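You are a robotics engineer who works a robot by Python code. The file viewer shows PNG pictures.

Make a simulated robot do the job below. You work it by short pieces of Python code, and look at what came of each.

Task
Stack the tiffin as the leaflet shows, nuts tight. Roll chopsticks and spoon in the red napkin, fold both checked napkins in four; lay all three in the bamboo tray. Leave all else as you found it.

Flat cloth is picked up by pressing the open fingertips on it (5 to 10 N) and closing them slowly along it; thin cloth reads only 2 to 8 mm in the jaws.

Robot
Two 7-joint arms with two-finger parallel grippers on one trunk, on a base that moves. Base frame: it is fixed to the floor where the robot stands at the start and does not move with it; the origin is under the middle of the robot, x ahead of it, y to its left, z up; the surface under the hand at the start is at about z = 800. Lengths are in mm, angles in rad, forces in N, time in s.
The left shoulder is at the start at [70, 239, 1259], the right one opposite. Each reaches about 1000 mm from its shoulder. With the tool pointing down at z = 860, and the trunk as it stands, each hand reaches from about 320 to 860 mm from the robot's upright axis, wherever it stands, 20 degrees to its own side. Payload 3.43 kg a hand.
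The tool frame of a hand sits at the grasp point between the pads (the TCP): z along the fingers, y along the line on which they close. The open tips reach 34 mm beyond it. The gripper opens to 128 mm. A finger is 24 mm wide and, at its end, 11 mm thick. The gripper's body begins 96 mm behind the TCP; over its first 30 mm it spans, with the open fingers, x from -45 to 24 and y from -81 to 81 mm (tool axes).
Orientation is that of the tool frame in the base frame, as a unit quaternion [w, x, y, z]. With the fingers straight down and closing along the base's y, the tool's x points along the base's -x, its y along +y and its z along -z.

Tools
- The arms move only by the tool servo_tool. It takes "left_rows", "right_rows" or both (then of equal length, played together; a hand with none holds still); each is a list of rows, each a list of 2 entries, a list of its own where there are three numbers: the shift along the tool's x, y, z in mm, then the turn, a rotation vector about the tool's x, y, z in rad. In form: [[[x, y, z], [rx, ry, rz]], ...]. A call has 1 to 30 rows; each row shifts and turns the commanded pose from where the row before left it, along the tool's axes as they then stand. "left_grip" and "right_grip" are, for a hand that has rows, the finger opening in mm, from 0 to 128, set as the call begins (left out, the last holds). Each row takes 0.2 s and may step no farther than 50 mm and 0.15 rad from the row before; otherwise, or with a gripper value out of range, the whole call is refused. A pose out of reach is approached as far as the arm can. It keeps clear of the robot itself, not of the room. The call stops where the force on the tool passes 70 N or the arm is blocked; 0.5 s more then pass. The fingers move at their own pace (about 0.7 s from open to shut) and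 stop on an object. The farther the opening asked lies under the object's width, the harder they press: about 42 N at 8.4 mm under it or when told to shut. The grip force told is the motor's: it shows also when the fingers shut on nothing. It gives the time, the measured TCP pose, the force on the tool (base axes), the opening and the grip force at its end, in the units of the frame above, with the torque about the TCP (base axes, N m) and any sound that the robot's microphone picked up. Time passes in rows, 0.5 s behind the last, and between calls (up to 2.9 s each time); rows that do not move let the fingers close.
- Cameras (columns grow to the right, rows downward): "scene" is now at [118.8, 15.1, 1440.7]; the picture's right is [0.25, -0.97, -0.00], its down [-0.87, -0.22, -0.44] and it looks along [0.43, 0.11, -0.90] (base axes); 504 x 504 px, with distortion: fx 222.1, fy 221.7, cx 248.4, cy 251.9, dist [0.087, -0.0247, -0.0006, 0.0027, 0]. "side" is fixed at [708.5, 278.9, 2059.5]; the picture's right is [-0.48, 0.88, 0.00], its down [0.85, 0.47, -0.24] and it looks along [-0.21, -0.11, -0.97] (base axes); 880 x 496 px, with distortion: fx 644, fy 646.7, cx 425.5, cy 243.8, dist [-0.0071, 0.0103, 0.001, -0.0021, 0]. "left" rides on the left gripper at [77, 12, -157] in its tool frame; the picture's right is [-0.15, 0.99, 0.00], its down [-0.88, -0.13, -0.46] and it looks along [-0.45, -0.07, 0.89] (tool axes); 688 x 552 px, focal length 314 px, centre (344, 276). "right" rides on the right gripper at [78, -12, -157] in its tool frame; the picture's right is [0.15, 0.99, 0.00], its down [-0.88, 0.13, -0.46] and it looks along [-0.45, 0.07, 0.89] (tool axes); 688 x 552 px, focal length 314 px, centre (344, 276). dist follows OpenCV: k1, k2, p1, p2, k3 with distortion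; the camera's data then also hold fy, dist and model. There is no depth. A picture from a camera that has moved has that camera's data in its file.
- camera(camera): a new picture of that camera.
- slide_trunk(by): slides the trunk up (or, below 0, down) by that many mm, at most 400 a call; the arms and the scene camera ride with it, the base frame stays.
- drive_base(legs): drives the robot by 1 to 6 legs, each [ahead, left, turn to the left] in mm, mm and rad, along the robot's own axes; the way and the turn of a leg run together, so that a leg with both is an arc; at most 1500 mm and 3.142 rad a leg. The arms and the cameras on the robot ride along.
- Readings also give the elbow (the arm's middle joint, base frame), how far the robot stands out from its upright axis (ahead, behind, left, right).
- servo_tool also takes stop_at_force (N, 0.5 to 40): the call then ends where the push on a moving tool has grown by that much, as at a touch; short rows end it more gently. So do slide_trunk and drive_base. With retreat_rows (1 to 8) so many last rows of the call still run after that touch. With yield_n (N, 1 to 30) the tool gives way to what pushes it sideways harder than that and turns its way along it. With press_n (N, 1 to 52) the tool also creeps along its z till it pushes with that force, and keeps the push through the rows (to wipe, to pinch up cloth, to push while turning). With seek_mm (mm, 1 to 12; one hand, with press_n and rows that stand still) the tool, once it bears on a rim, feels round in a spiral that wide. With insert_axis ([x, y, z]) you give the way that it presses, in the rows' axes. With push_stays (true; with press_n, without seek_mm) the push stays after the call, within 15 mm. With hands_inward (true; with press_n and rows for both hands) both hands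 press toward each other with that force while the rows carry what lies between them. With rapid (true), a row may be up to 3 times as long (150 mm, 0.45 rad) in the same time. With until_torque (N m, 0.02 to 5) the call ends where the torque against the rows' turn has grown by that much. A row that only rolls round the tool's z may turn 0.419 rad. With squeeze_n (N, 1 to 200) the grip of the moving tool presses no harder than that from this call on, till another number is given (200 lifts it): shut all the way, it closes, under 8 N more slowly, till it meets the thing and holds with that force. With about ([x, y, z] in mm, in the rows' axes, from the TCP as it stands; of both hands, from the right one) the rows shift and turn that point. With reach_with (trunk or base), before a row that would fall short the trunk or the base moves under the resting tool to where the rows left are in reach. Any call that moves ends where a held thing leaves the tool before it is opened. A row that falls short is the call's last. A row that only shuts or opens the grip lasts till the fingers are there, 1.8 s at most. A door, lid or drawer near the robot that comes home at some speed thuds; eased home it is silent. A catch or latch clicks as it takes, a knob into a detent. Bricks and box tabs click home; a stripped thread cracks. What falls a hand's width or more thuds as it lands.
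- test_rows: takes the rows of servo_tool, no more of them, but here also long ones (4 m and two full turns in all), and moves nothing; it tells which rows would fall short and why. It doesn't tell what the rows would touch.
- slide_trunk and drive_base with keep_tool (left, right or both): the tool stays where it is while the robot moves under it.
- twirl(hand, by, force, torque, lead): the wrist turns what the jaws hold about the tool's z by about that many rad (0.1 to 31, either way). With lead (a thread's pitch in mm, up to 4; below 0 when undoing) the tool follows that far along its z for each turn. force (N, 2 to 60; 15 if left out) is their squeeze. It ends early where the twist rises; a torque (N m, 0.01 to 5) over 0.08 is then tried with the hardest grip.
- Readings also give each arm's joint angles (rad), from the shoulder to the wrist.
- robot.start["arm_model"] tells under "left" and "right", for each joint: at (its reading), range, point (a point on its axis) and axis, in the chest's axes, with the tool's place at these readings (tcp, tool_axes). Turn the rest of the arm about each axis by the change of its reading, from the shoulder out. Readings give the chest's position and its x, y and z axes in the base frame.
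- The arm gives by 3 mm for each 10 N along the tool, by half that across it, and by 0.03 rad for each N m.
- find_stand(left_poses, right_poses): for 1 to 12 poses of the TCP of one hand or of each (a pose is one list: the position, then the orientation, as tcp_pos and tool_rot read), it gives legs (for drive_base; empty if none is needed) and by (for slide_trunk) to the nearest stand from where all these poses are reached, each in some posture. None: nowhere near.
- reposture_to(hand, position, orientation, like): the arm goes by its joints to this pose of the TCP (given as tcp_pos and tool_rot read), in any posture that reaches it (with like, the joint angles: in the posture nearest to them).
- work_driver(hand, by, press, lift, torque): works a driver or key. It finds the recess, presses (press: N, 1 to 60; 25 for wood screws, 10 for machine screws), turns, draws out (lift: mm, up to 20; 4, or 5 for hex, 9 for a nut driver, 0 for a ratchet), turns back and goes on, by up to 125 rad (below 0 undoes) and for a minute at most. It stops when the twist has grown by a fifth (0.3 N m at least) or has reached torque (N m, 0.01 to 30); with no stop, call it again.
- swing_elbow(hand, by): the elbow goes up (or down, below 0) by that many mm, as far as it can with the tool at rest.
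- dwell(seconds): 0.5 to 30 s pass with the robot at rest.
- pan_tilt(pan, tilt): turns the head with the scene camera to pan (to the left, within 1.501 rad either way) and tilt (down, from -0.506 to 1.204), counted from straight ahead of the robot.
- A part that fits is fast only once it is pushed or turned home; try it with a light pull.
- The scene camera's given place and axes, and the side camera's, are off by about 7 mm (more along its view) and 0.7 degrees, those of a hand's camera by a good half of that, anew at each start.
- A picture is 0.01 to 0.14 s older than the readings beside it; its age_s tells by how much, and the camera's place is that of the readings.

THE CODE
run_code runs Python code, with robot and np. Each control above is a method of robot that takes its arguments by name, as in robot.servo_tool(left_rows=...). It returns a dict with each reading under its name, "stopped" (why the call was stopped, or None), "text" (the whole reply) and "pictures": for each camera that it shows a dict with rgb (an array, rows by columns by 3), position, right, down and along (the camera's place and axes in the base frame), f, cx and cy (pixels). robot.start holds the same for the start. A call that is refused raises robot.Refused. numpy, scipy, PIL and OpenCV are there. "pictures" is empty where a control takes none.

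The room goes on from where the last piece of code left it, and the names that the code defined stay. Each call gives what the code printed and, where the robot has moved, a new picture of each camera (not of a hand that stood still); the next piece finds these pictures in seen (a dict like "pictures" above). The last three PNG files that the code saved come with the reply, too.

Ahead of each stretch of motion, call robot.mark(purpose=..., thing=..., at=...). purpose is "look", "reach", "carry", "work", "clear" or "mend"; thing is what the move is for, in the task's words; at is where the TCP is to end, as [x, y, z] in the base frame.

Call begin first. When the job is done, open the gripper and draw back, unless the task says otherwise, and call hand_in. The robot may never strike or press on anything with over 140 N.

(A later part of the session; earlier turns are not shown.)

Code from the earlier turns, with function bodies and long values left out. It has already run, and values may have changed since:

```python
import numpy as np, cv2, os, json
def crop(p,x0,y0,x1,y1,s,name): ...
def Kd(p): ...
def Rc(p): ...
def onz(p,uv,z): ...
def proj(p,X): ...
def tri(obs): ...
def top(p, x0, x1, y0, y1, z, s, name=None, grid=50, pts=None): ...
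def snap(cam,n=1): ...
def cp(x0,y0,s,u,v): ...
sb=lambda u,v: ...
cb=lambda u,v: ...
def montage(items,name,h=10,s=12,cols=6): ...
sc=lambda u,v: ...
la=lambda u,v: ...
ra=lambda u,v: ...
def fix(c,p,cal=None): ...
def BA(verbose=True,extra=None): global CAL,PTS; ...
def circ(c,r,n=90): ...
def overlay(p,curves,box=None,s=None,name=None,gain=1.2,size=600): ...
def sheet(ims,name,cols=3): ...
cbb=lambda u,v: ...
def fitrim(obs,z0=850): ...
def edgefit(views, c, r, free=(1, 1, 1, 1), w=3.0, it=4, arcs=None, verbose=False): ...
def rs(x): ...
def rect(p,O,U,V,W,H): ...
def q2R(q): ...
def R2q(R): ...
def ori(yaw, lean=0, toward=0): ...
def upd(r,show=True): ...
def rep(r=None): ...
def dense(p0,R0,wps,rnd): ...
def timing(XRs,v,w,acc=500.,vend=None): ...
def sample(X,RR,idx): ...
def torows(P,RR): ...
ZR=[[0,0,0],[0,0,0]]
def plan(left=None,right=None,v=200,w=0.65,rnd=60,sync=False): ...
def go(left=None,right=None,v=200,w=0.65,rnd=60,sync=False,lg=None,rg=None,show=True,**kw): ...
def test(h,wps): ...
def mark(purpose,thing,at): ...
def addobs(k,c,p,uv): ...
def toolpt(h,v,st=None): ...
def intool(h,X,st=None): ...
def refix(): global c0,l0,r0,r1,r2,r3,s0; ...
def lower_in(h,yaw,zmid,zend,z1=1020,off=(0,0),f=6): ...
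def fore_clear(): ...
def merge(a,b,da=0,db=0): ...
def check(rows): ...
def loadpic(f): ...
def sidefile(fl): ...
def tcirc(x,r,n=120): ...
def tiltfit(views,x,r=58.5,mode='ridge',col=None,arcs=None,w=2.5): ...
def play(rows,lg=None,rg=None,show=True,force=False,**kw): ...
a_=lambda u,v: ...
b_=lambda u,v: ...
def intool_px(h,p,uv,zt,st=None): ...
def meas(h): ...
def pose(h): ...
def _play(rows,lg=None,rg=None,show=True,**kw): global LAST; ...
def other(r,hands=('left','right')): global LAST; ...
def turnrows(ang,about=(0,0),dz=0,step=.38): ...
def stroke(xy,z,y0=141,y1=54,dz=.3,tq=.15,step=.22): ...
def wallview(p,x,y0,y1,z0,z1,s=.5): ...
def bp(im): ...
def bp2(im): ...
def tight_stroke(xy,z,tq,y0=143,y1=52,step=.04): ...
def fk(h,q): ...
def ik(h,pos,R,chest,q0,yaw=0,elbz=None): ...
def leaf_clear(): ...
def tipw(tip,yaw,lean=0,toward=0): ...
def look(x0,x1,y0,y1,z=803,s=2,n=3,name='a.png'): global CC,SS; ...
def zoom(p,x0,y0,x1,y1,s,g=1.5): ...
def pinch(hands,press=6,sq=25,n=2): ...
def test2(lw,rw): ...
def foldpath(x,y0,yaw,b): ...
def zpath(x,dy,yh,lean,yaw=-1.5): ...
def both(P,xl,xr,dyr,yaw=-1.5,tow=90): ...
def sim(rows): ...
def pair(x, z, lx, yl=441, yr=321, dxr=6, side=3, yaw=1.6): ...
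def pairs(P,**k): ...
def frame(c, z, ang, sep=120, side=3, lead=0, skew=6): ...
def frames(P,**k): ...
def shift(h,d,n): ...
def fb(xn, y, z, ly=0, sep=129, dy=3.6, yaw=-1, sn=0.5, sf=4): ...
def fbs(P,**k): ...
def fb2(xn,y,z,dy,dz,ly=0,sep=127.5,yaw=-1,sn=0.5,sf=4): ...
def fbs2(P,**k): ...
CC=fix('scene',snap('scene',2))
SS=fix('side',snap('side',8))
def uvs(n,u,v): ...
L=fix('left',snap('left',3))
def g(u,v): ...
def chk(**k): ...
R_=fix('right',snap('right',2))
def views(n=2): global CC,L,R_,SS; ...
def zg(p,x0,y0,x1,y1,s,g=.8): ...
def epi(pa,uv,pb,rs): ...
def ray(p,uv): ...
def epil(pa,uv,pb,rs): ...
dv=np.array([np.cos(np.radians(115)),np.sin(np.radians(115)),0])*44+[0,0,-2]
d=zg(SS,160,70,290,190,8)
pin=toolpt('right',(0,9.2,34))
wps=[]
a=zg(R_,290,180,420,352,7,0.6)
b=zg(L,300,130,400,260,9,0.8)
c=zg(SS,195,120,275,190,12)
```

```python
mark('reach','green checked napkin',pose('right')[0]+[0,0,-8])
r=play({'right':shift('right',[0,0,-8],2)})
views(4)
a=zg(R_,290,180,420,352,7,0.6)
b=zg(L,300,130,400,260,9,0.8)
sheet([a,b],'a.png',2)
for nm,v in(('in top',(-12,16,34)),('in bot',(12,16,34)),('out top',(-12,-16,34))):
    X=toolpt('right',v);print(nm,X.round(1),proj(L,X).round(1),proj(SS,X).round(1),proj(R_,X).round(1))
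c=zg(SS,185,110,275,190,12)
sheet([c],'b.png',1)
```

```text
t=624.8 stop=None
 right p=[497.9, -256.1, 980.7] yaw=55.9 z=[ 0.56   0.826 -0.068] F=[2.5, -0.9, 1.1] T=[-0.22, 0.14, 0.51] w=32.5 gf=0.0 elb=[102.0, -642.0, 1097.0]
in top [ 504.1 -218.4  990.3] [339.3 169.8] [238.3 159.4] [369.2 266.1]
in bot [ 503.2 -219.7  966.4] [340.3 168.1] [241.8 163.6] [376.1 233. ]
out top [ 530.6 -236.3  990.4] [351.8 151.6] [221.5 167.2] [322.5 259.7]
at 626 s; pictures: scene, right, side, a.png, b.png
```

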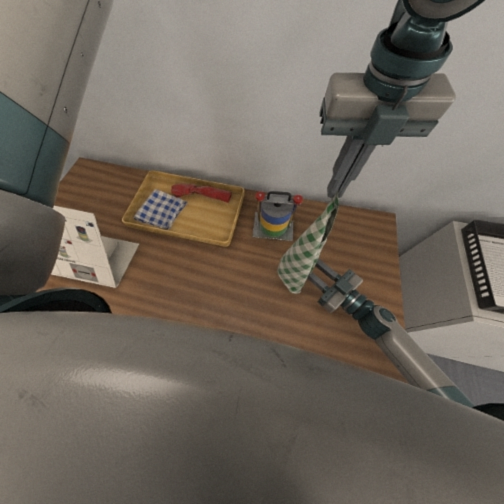

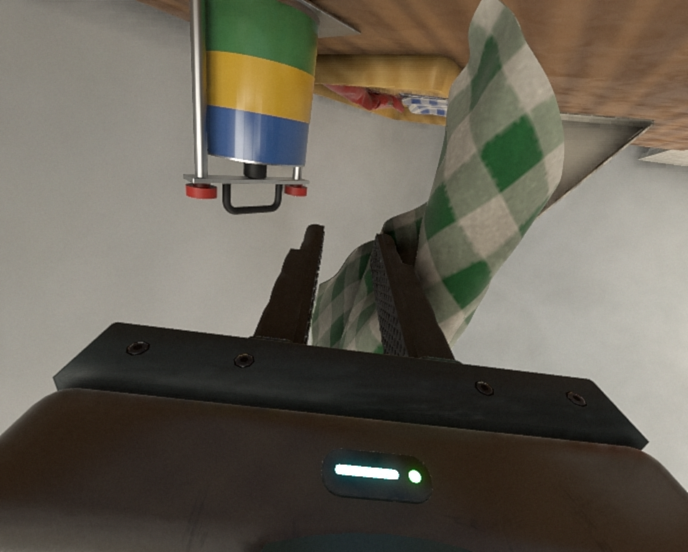

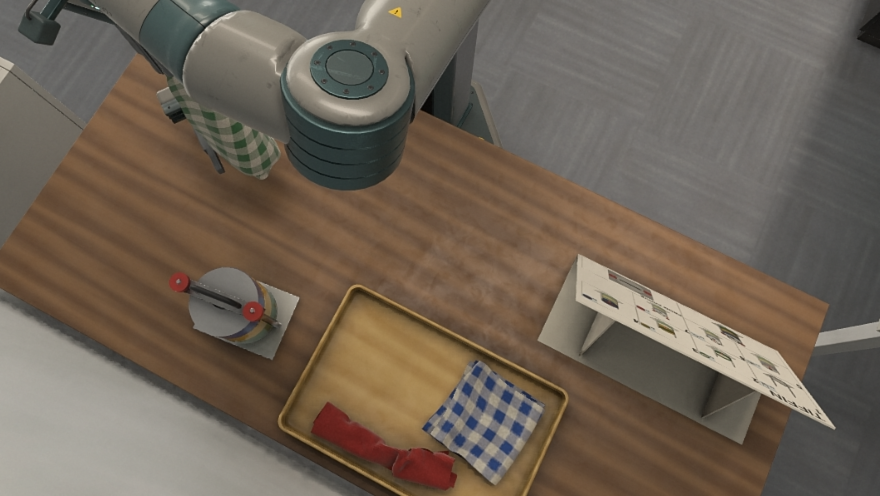

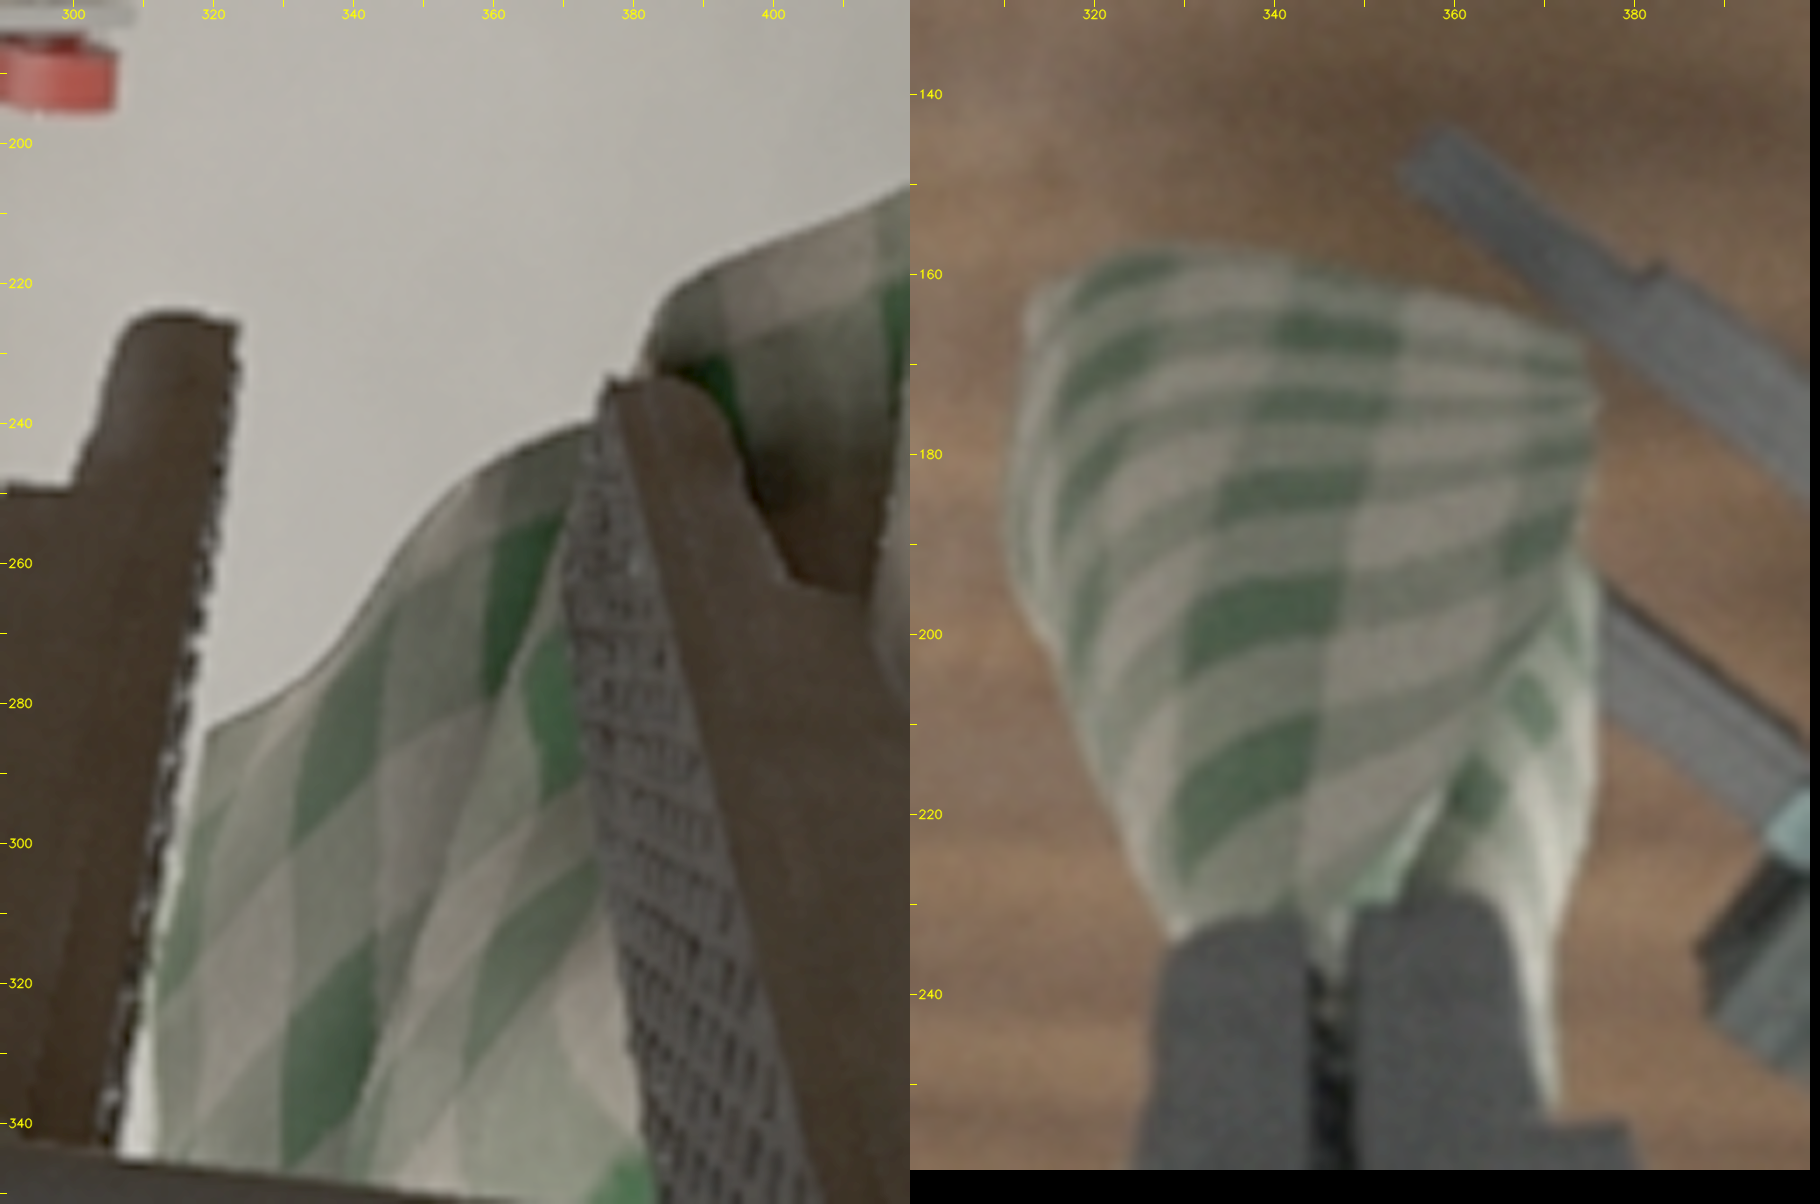

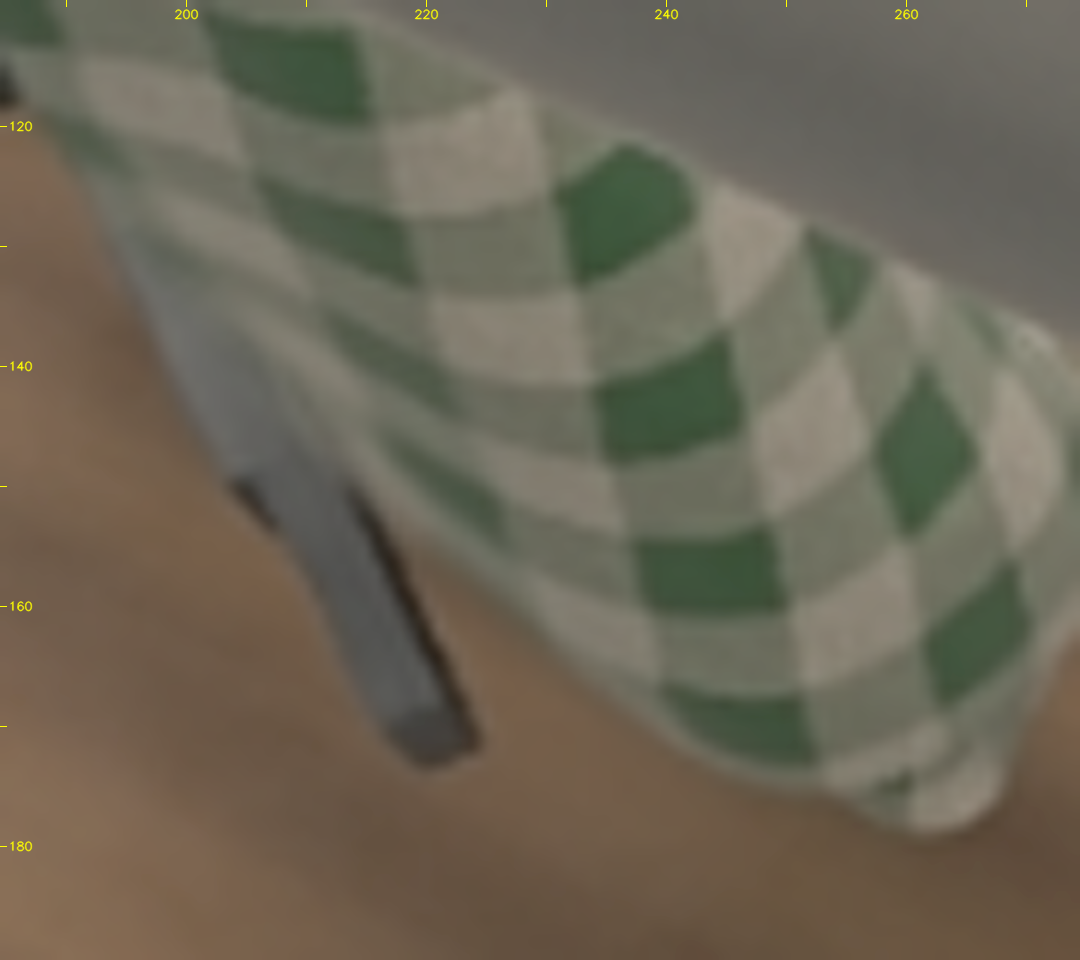

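```python
r=robot.dwell(seconds=2.0)
views(4)
a=zg(R_,290,200,400,352,7,0.6)
b=zg(L,300,140,400,220,10,0.8)
sheet([a,b],'a.png',2)
```

```text
at 628 s; pictures: scene, side, a.png
```

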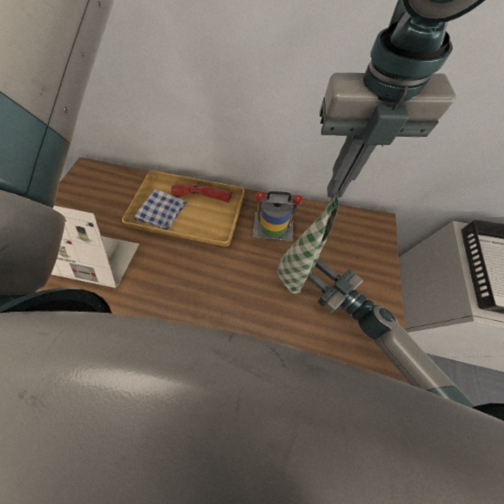

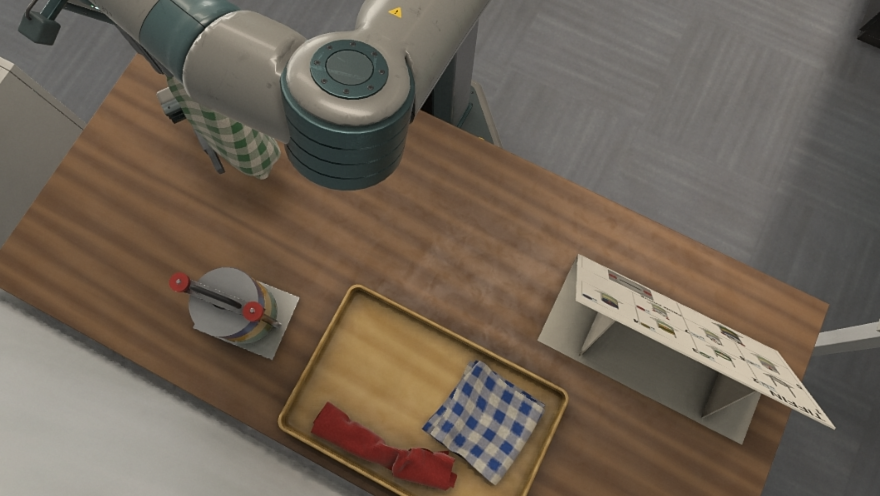

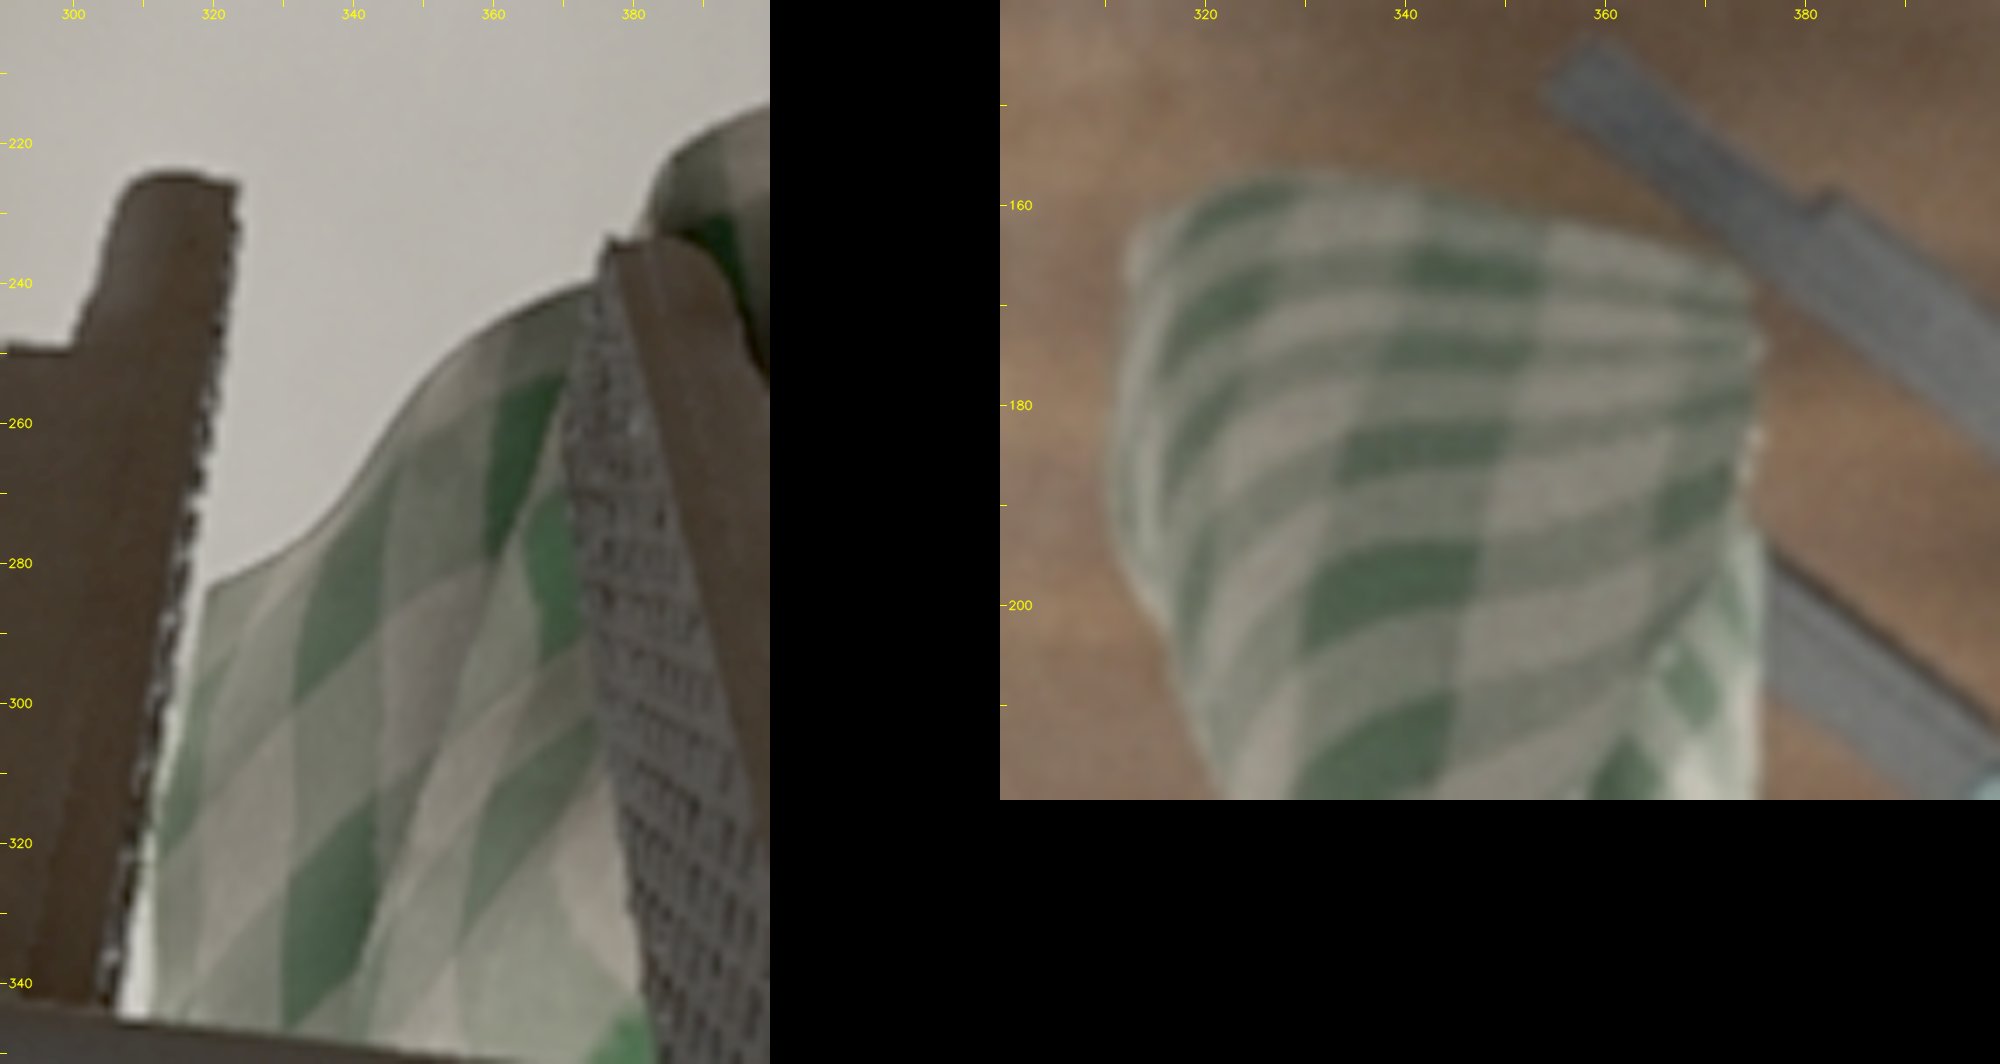

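```python
for a,b in(((319,283.5),(374,166.5)),((329,278),(367,164.3)),((346,259),(354.5,161)),((362,244.5),(342,158.5))):
    X,e=tri([(R_,a),(L,b)]);print(X.round(1),e,'tool',np.round(intool('right',X),1))
print(toolpt('right',(0,16,34)),toolpt('right',(0,-16,34)))
```

```text
[ 509.3 -270.2  989.5] [1.3, 1.3] tool [ -8.4 -17.3  -5.9]
[ 511.5 -259.   989.9] [2.1, 2.1] tool [ -9.5 -12.8   4.6]
[ 514.  -239.8  982.7] [2.8, 2.8] tool [-3.6 -4.2 22.3]
[ 515.6 -220.4  976.8] [3.6, 3.6] tool [ 1.2  5.3 39.6]
[ 503.67780358 -219.04527969  978.34104084] [ 530.17302101 -236.98960246  978.40984261]
at 628 s; pictures: none, as the robot has not moved
```

```python
pin=toolpt('right',(0,16,34))
wps=[]
for hd2,dv in((70,(0,-4,9)),(82,(-1,-16,20)),(85,(0,-29,23))):
    R2=ori(hd2,87,hd2)
    tipc=pin+dv-R2.apply([0,16,0])
    wps.append(tipw(tipc,hd2,87,hd2))
mark('reach','green checked napkin',wps[-1][0])
r=go(right=wps,v=45,w=0.45,rnd=8)
views(4)
a=zg(R_,290,190,410,352,7,0.6)
b=zg(L,310,130,410,220,10,0.8)
sheet([a,b],'a.png',2)
for nm,v in(('in top',(-12,16,34)),('in bot',(12,16,34)),('out top',(-12,-16,34))):
    X=toolpt('right',v);print(nm,X.round(1),proj(L,X).round(1),proj(SS,X).round(1),proj(R_,X).round(1))
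c=zg(SS,185,110,275,190,12)
sheet([c],'b.png',1)
```

```text
t=629.8 stop=None
 right p=[517.1, -283.4, 1002.8] yaw=85.1 z=[ 0.086  0.995 -0.05 ] F=[2.1, -1.1, 1.6] T=[-0.34, 0.07, 0.43] w=32.5 gf=0.1 elb=[219.0, -676.0, 1135.0]
in top [ 504.1 -247.6 1013.1] [359.1 172.8] [220.4 146.9] [369.6 266.1]
in bot [ 504.  -248.8  989.1] [359.2 170.3] [224.1 151.8] [376.5 233. ]
out top [ 536.  -250.3 1013.1] [362.2 149.4] [208.9 161.4] [322.9 259.7]
at 630 s; pictures: scene, right, side, a.png, b.png
```

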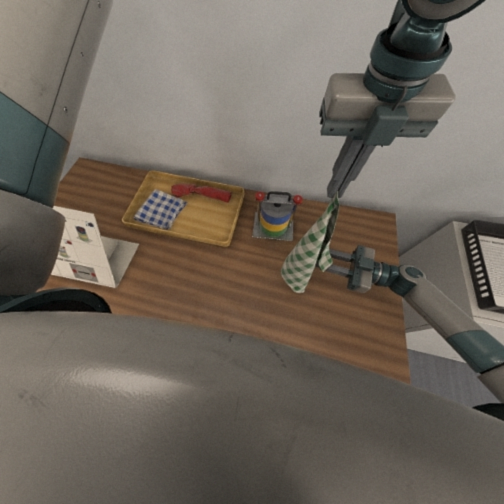

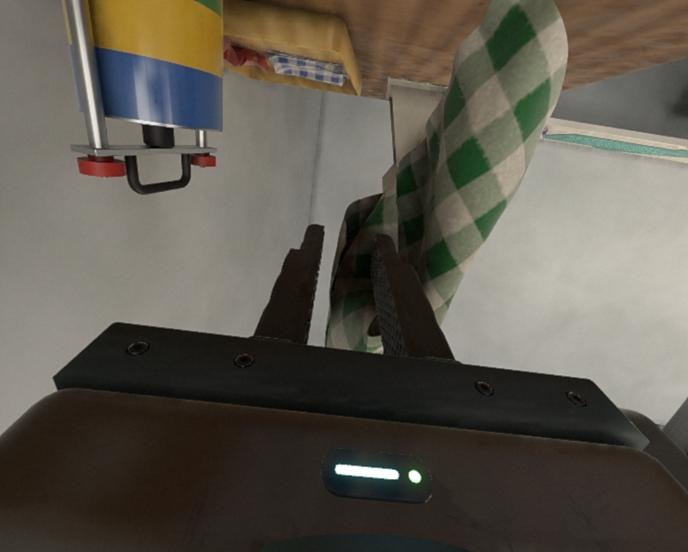

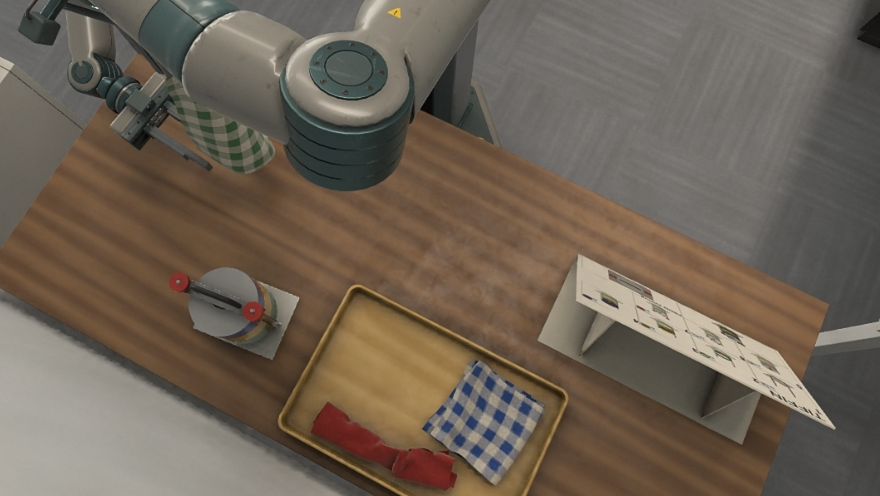

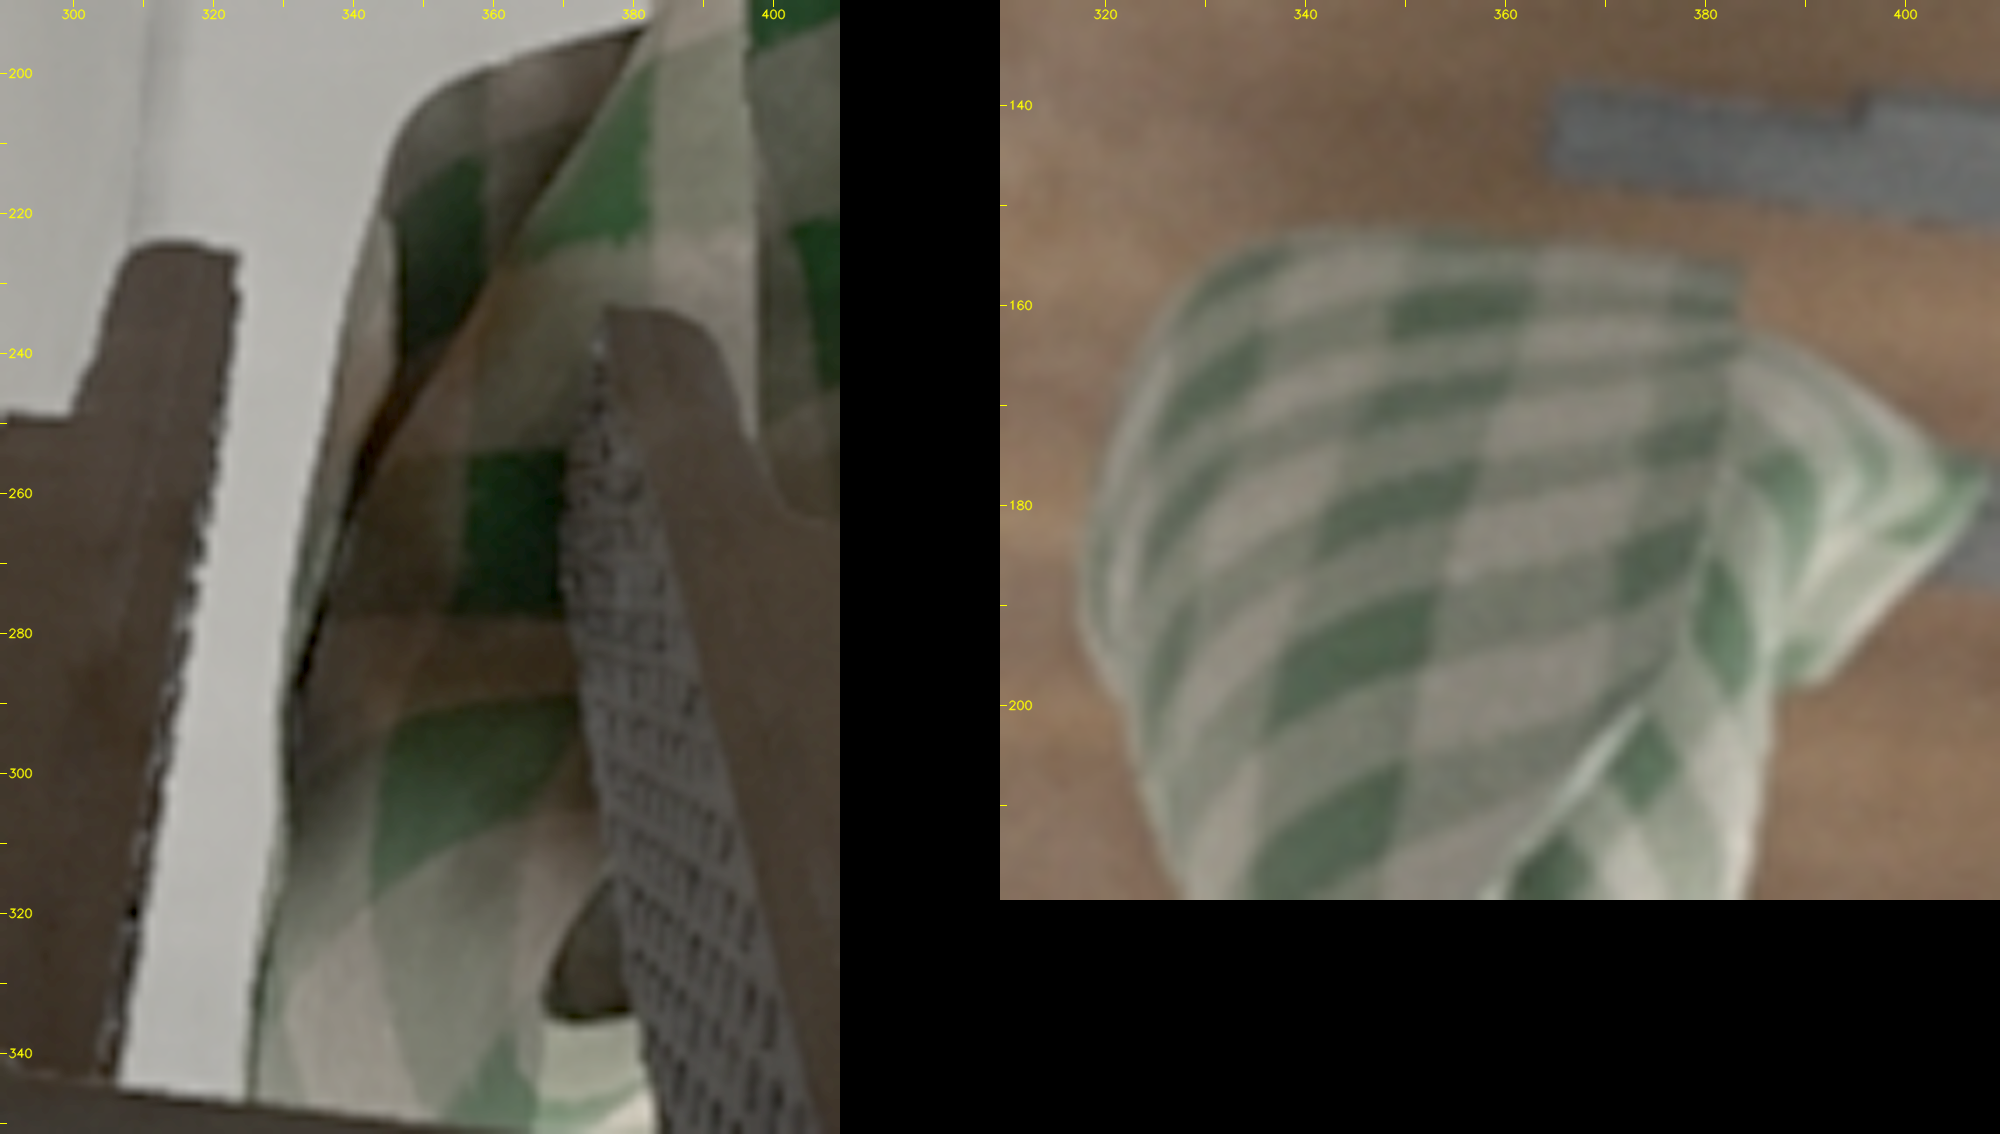

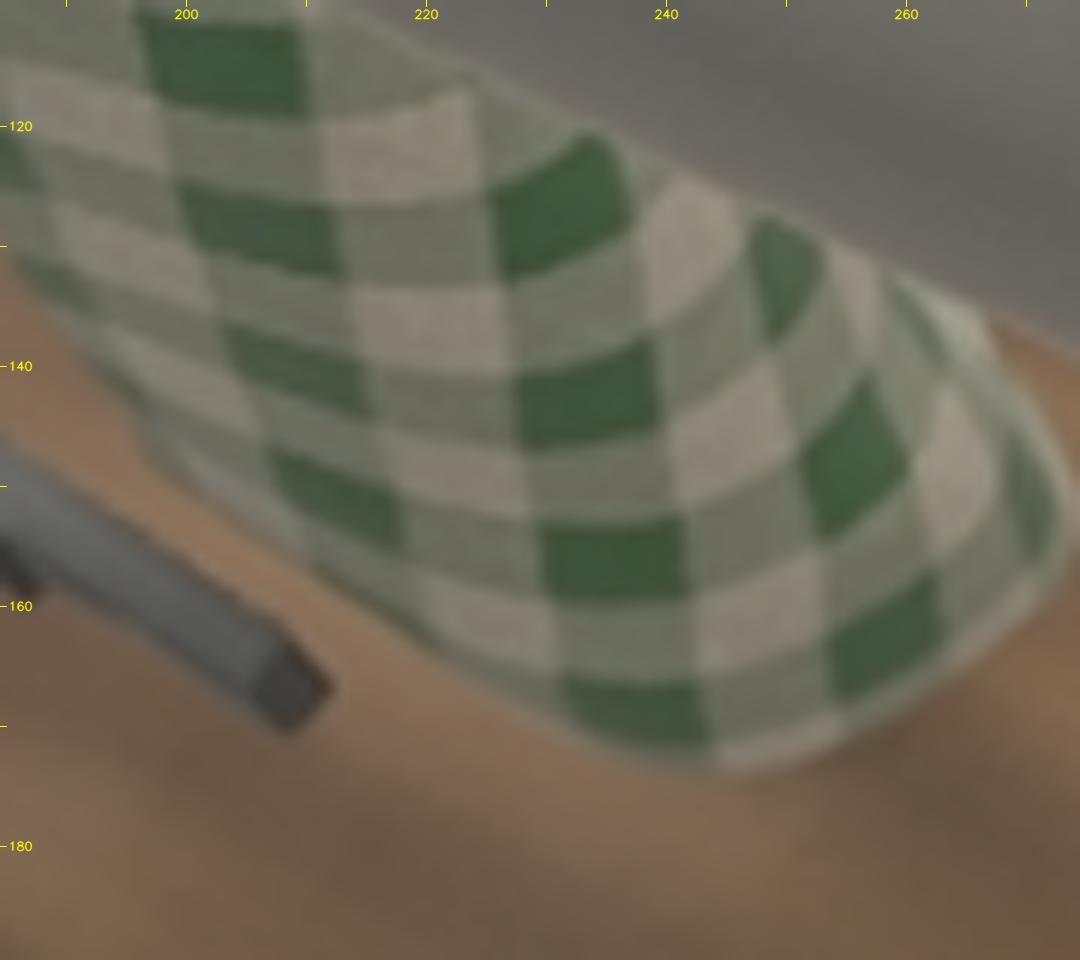

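```python
X,e=tri([(SS,(195.5,147)),(L,(383.5,155.5))]);print(X.round(1),e,np.round(intool('right',X),1),proj(R_,X))
for uv in((341,254),(345,245),(338,262)):
    X,e=tri([(R_,uv),(SS,(195.5,147)),(L,(383.5,155.5))]);print(uv,X.round(1),e,np.round(intool('right',X),1))
r=robot.dwell(seconds=1.0)
views(6)
a=zg(R_,315,205,385,310,11,0.55)
b=zg(L,350,135,415,200,12,0.8)
sheet([a,b],'a.png',2)
```

```text
[ 528.5 -279.5 1024.4] [1.5, 1.5] [-21.8 -11.1   3.8] [326.14042544 296.0059964 ]
(341, 254) [ 524.3 -287.7  995.8] [2.7, 6.4, 5.2] [ 7.2 -7.5 -3.3]
(345, 245) [ 523.3 -289.4  990.2] [3.2, 7.5, 6.3] [12.8 -6.7 -4.8]
(338, 262) [ 525.1 -286.2 1000.9] [2.2, 5.4, 4.3] [ 2.  -8.2 -2. ]
at 632 s; pictures: scene, side, a.png
```

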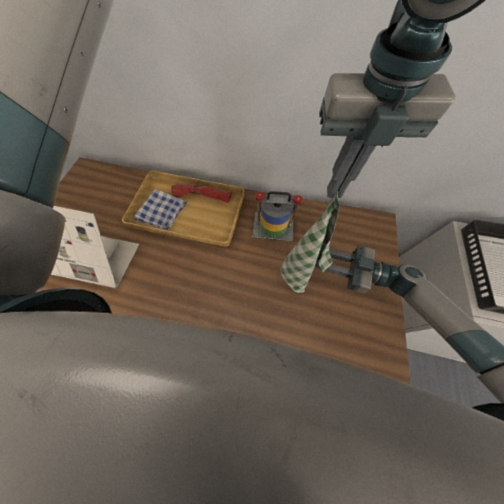

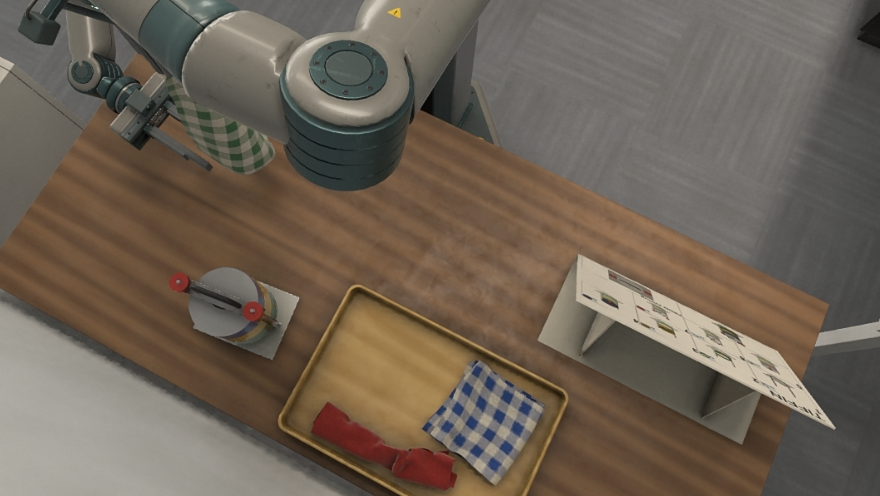

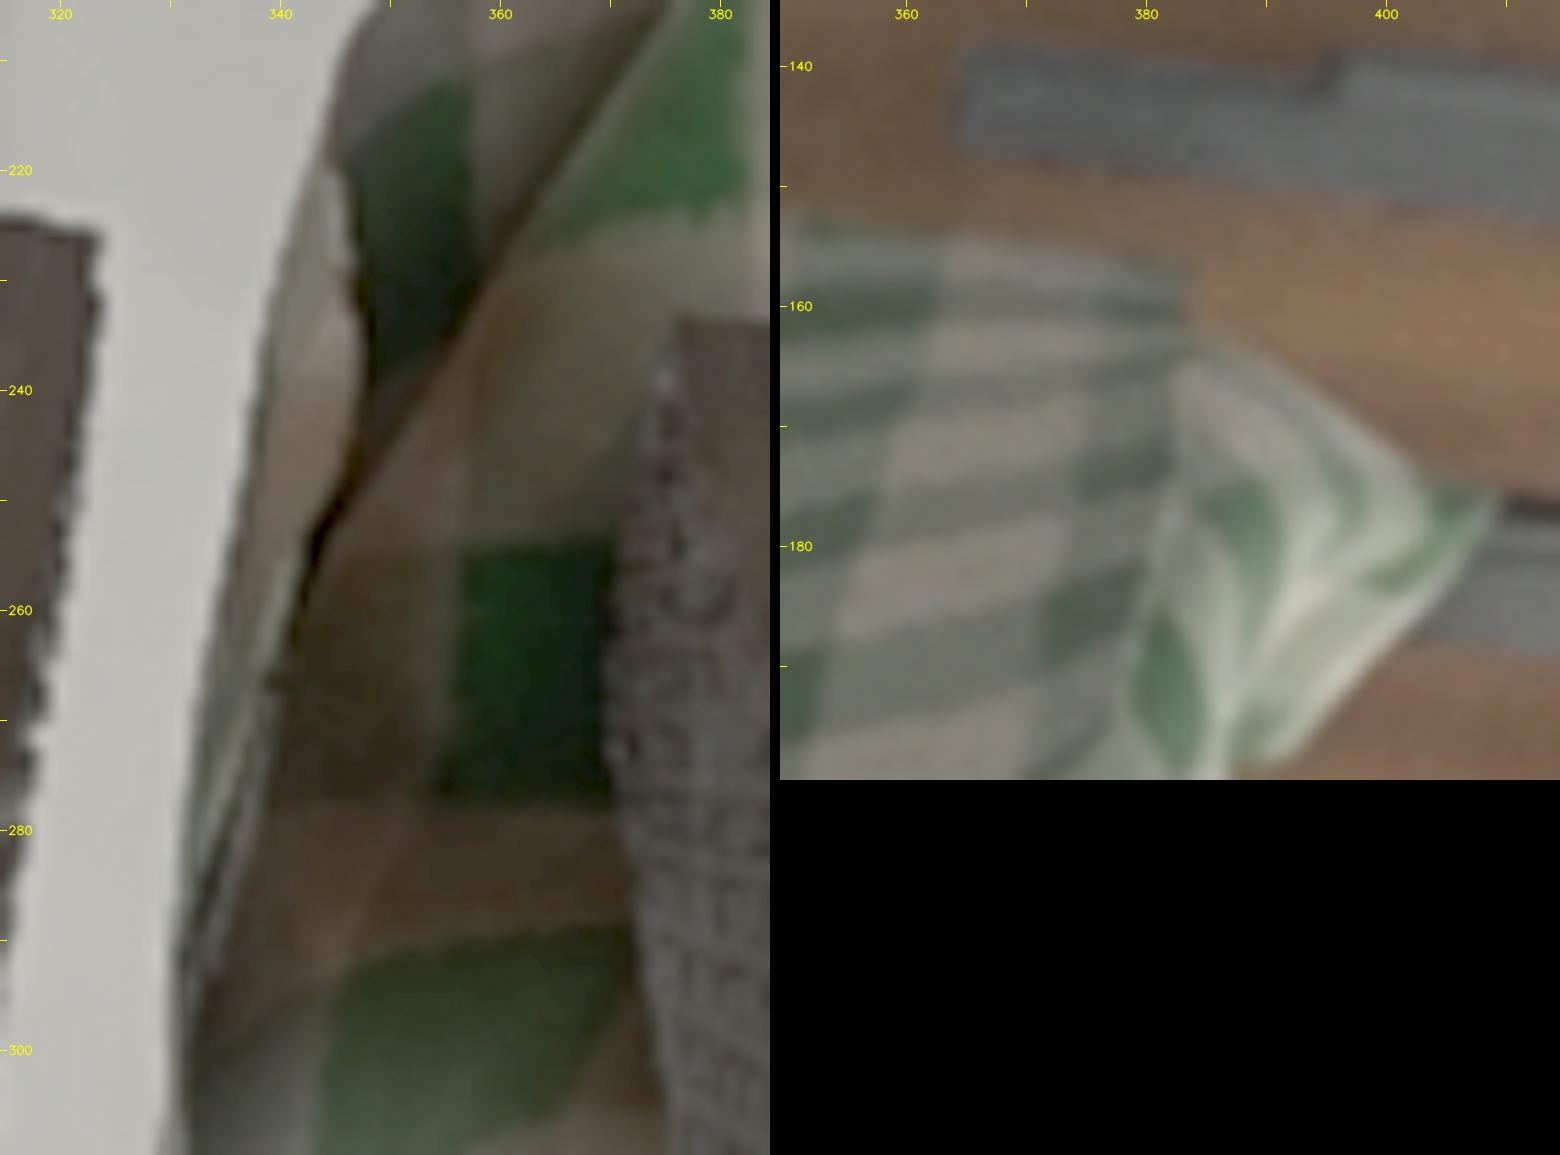

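```python
print(tri([(R_,(341.5,255)),(L,(383.7,156.5))]))
mark('reach','green checked napkin',toolpt('right',(-2,-2,-11)))
r=play({'right':[[[-1,-1,-6],[0,0,0]],[[-1,-1,-5],[0,0,0]]]},show=False)
r=play({'right':[ZR]*2},rg=0,squeeze_n=25,force=True)
views(4)
a=zg(R_,290,190,410,352,7,0.55)
b=zg(L,330,130,430,220,10,0.8)
sheet([a,b],'a.png',2)
c=zg(SS,165,100,275,190,11)
sheet([c],'b.png',1)
```

```text
(array([ 524.29684892, -283.70922564,  994.88284281]), [1.3, 1.3])
t=634.4 stop=None
 right p=[517.6, -294.5, 1005.7] yaw=85.1 z=[ 0.085  0.995 -0.055] F=[1.9, -0.7, 1.6] T=[-0.33, 0.06, 0.38] w=1.8 gf=25.2 elb=[217.0, -682.0, 1139.0]
at 635 s; pictures: scene, right, side, a.png, b.png
```

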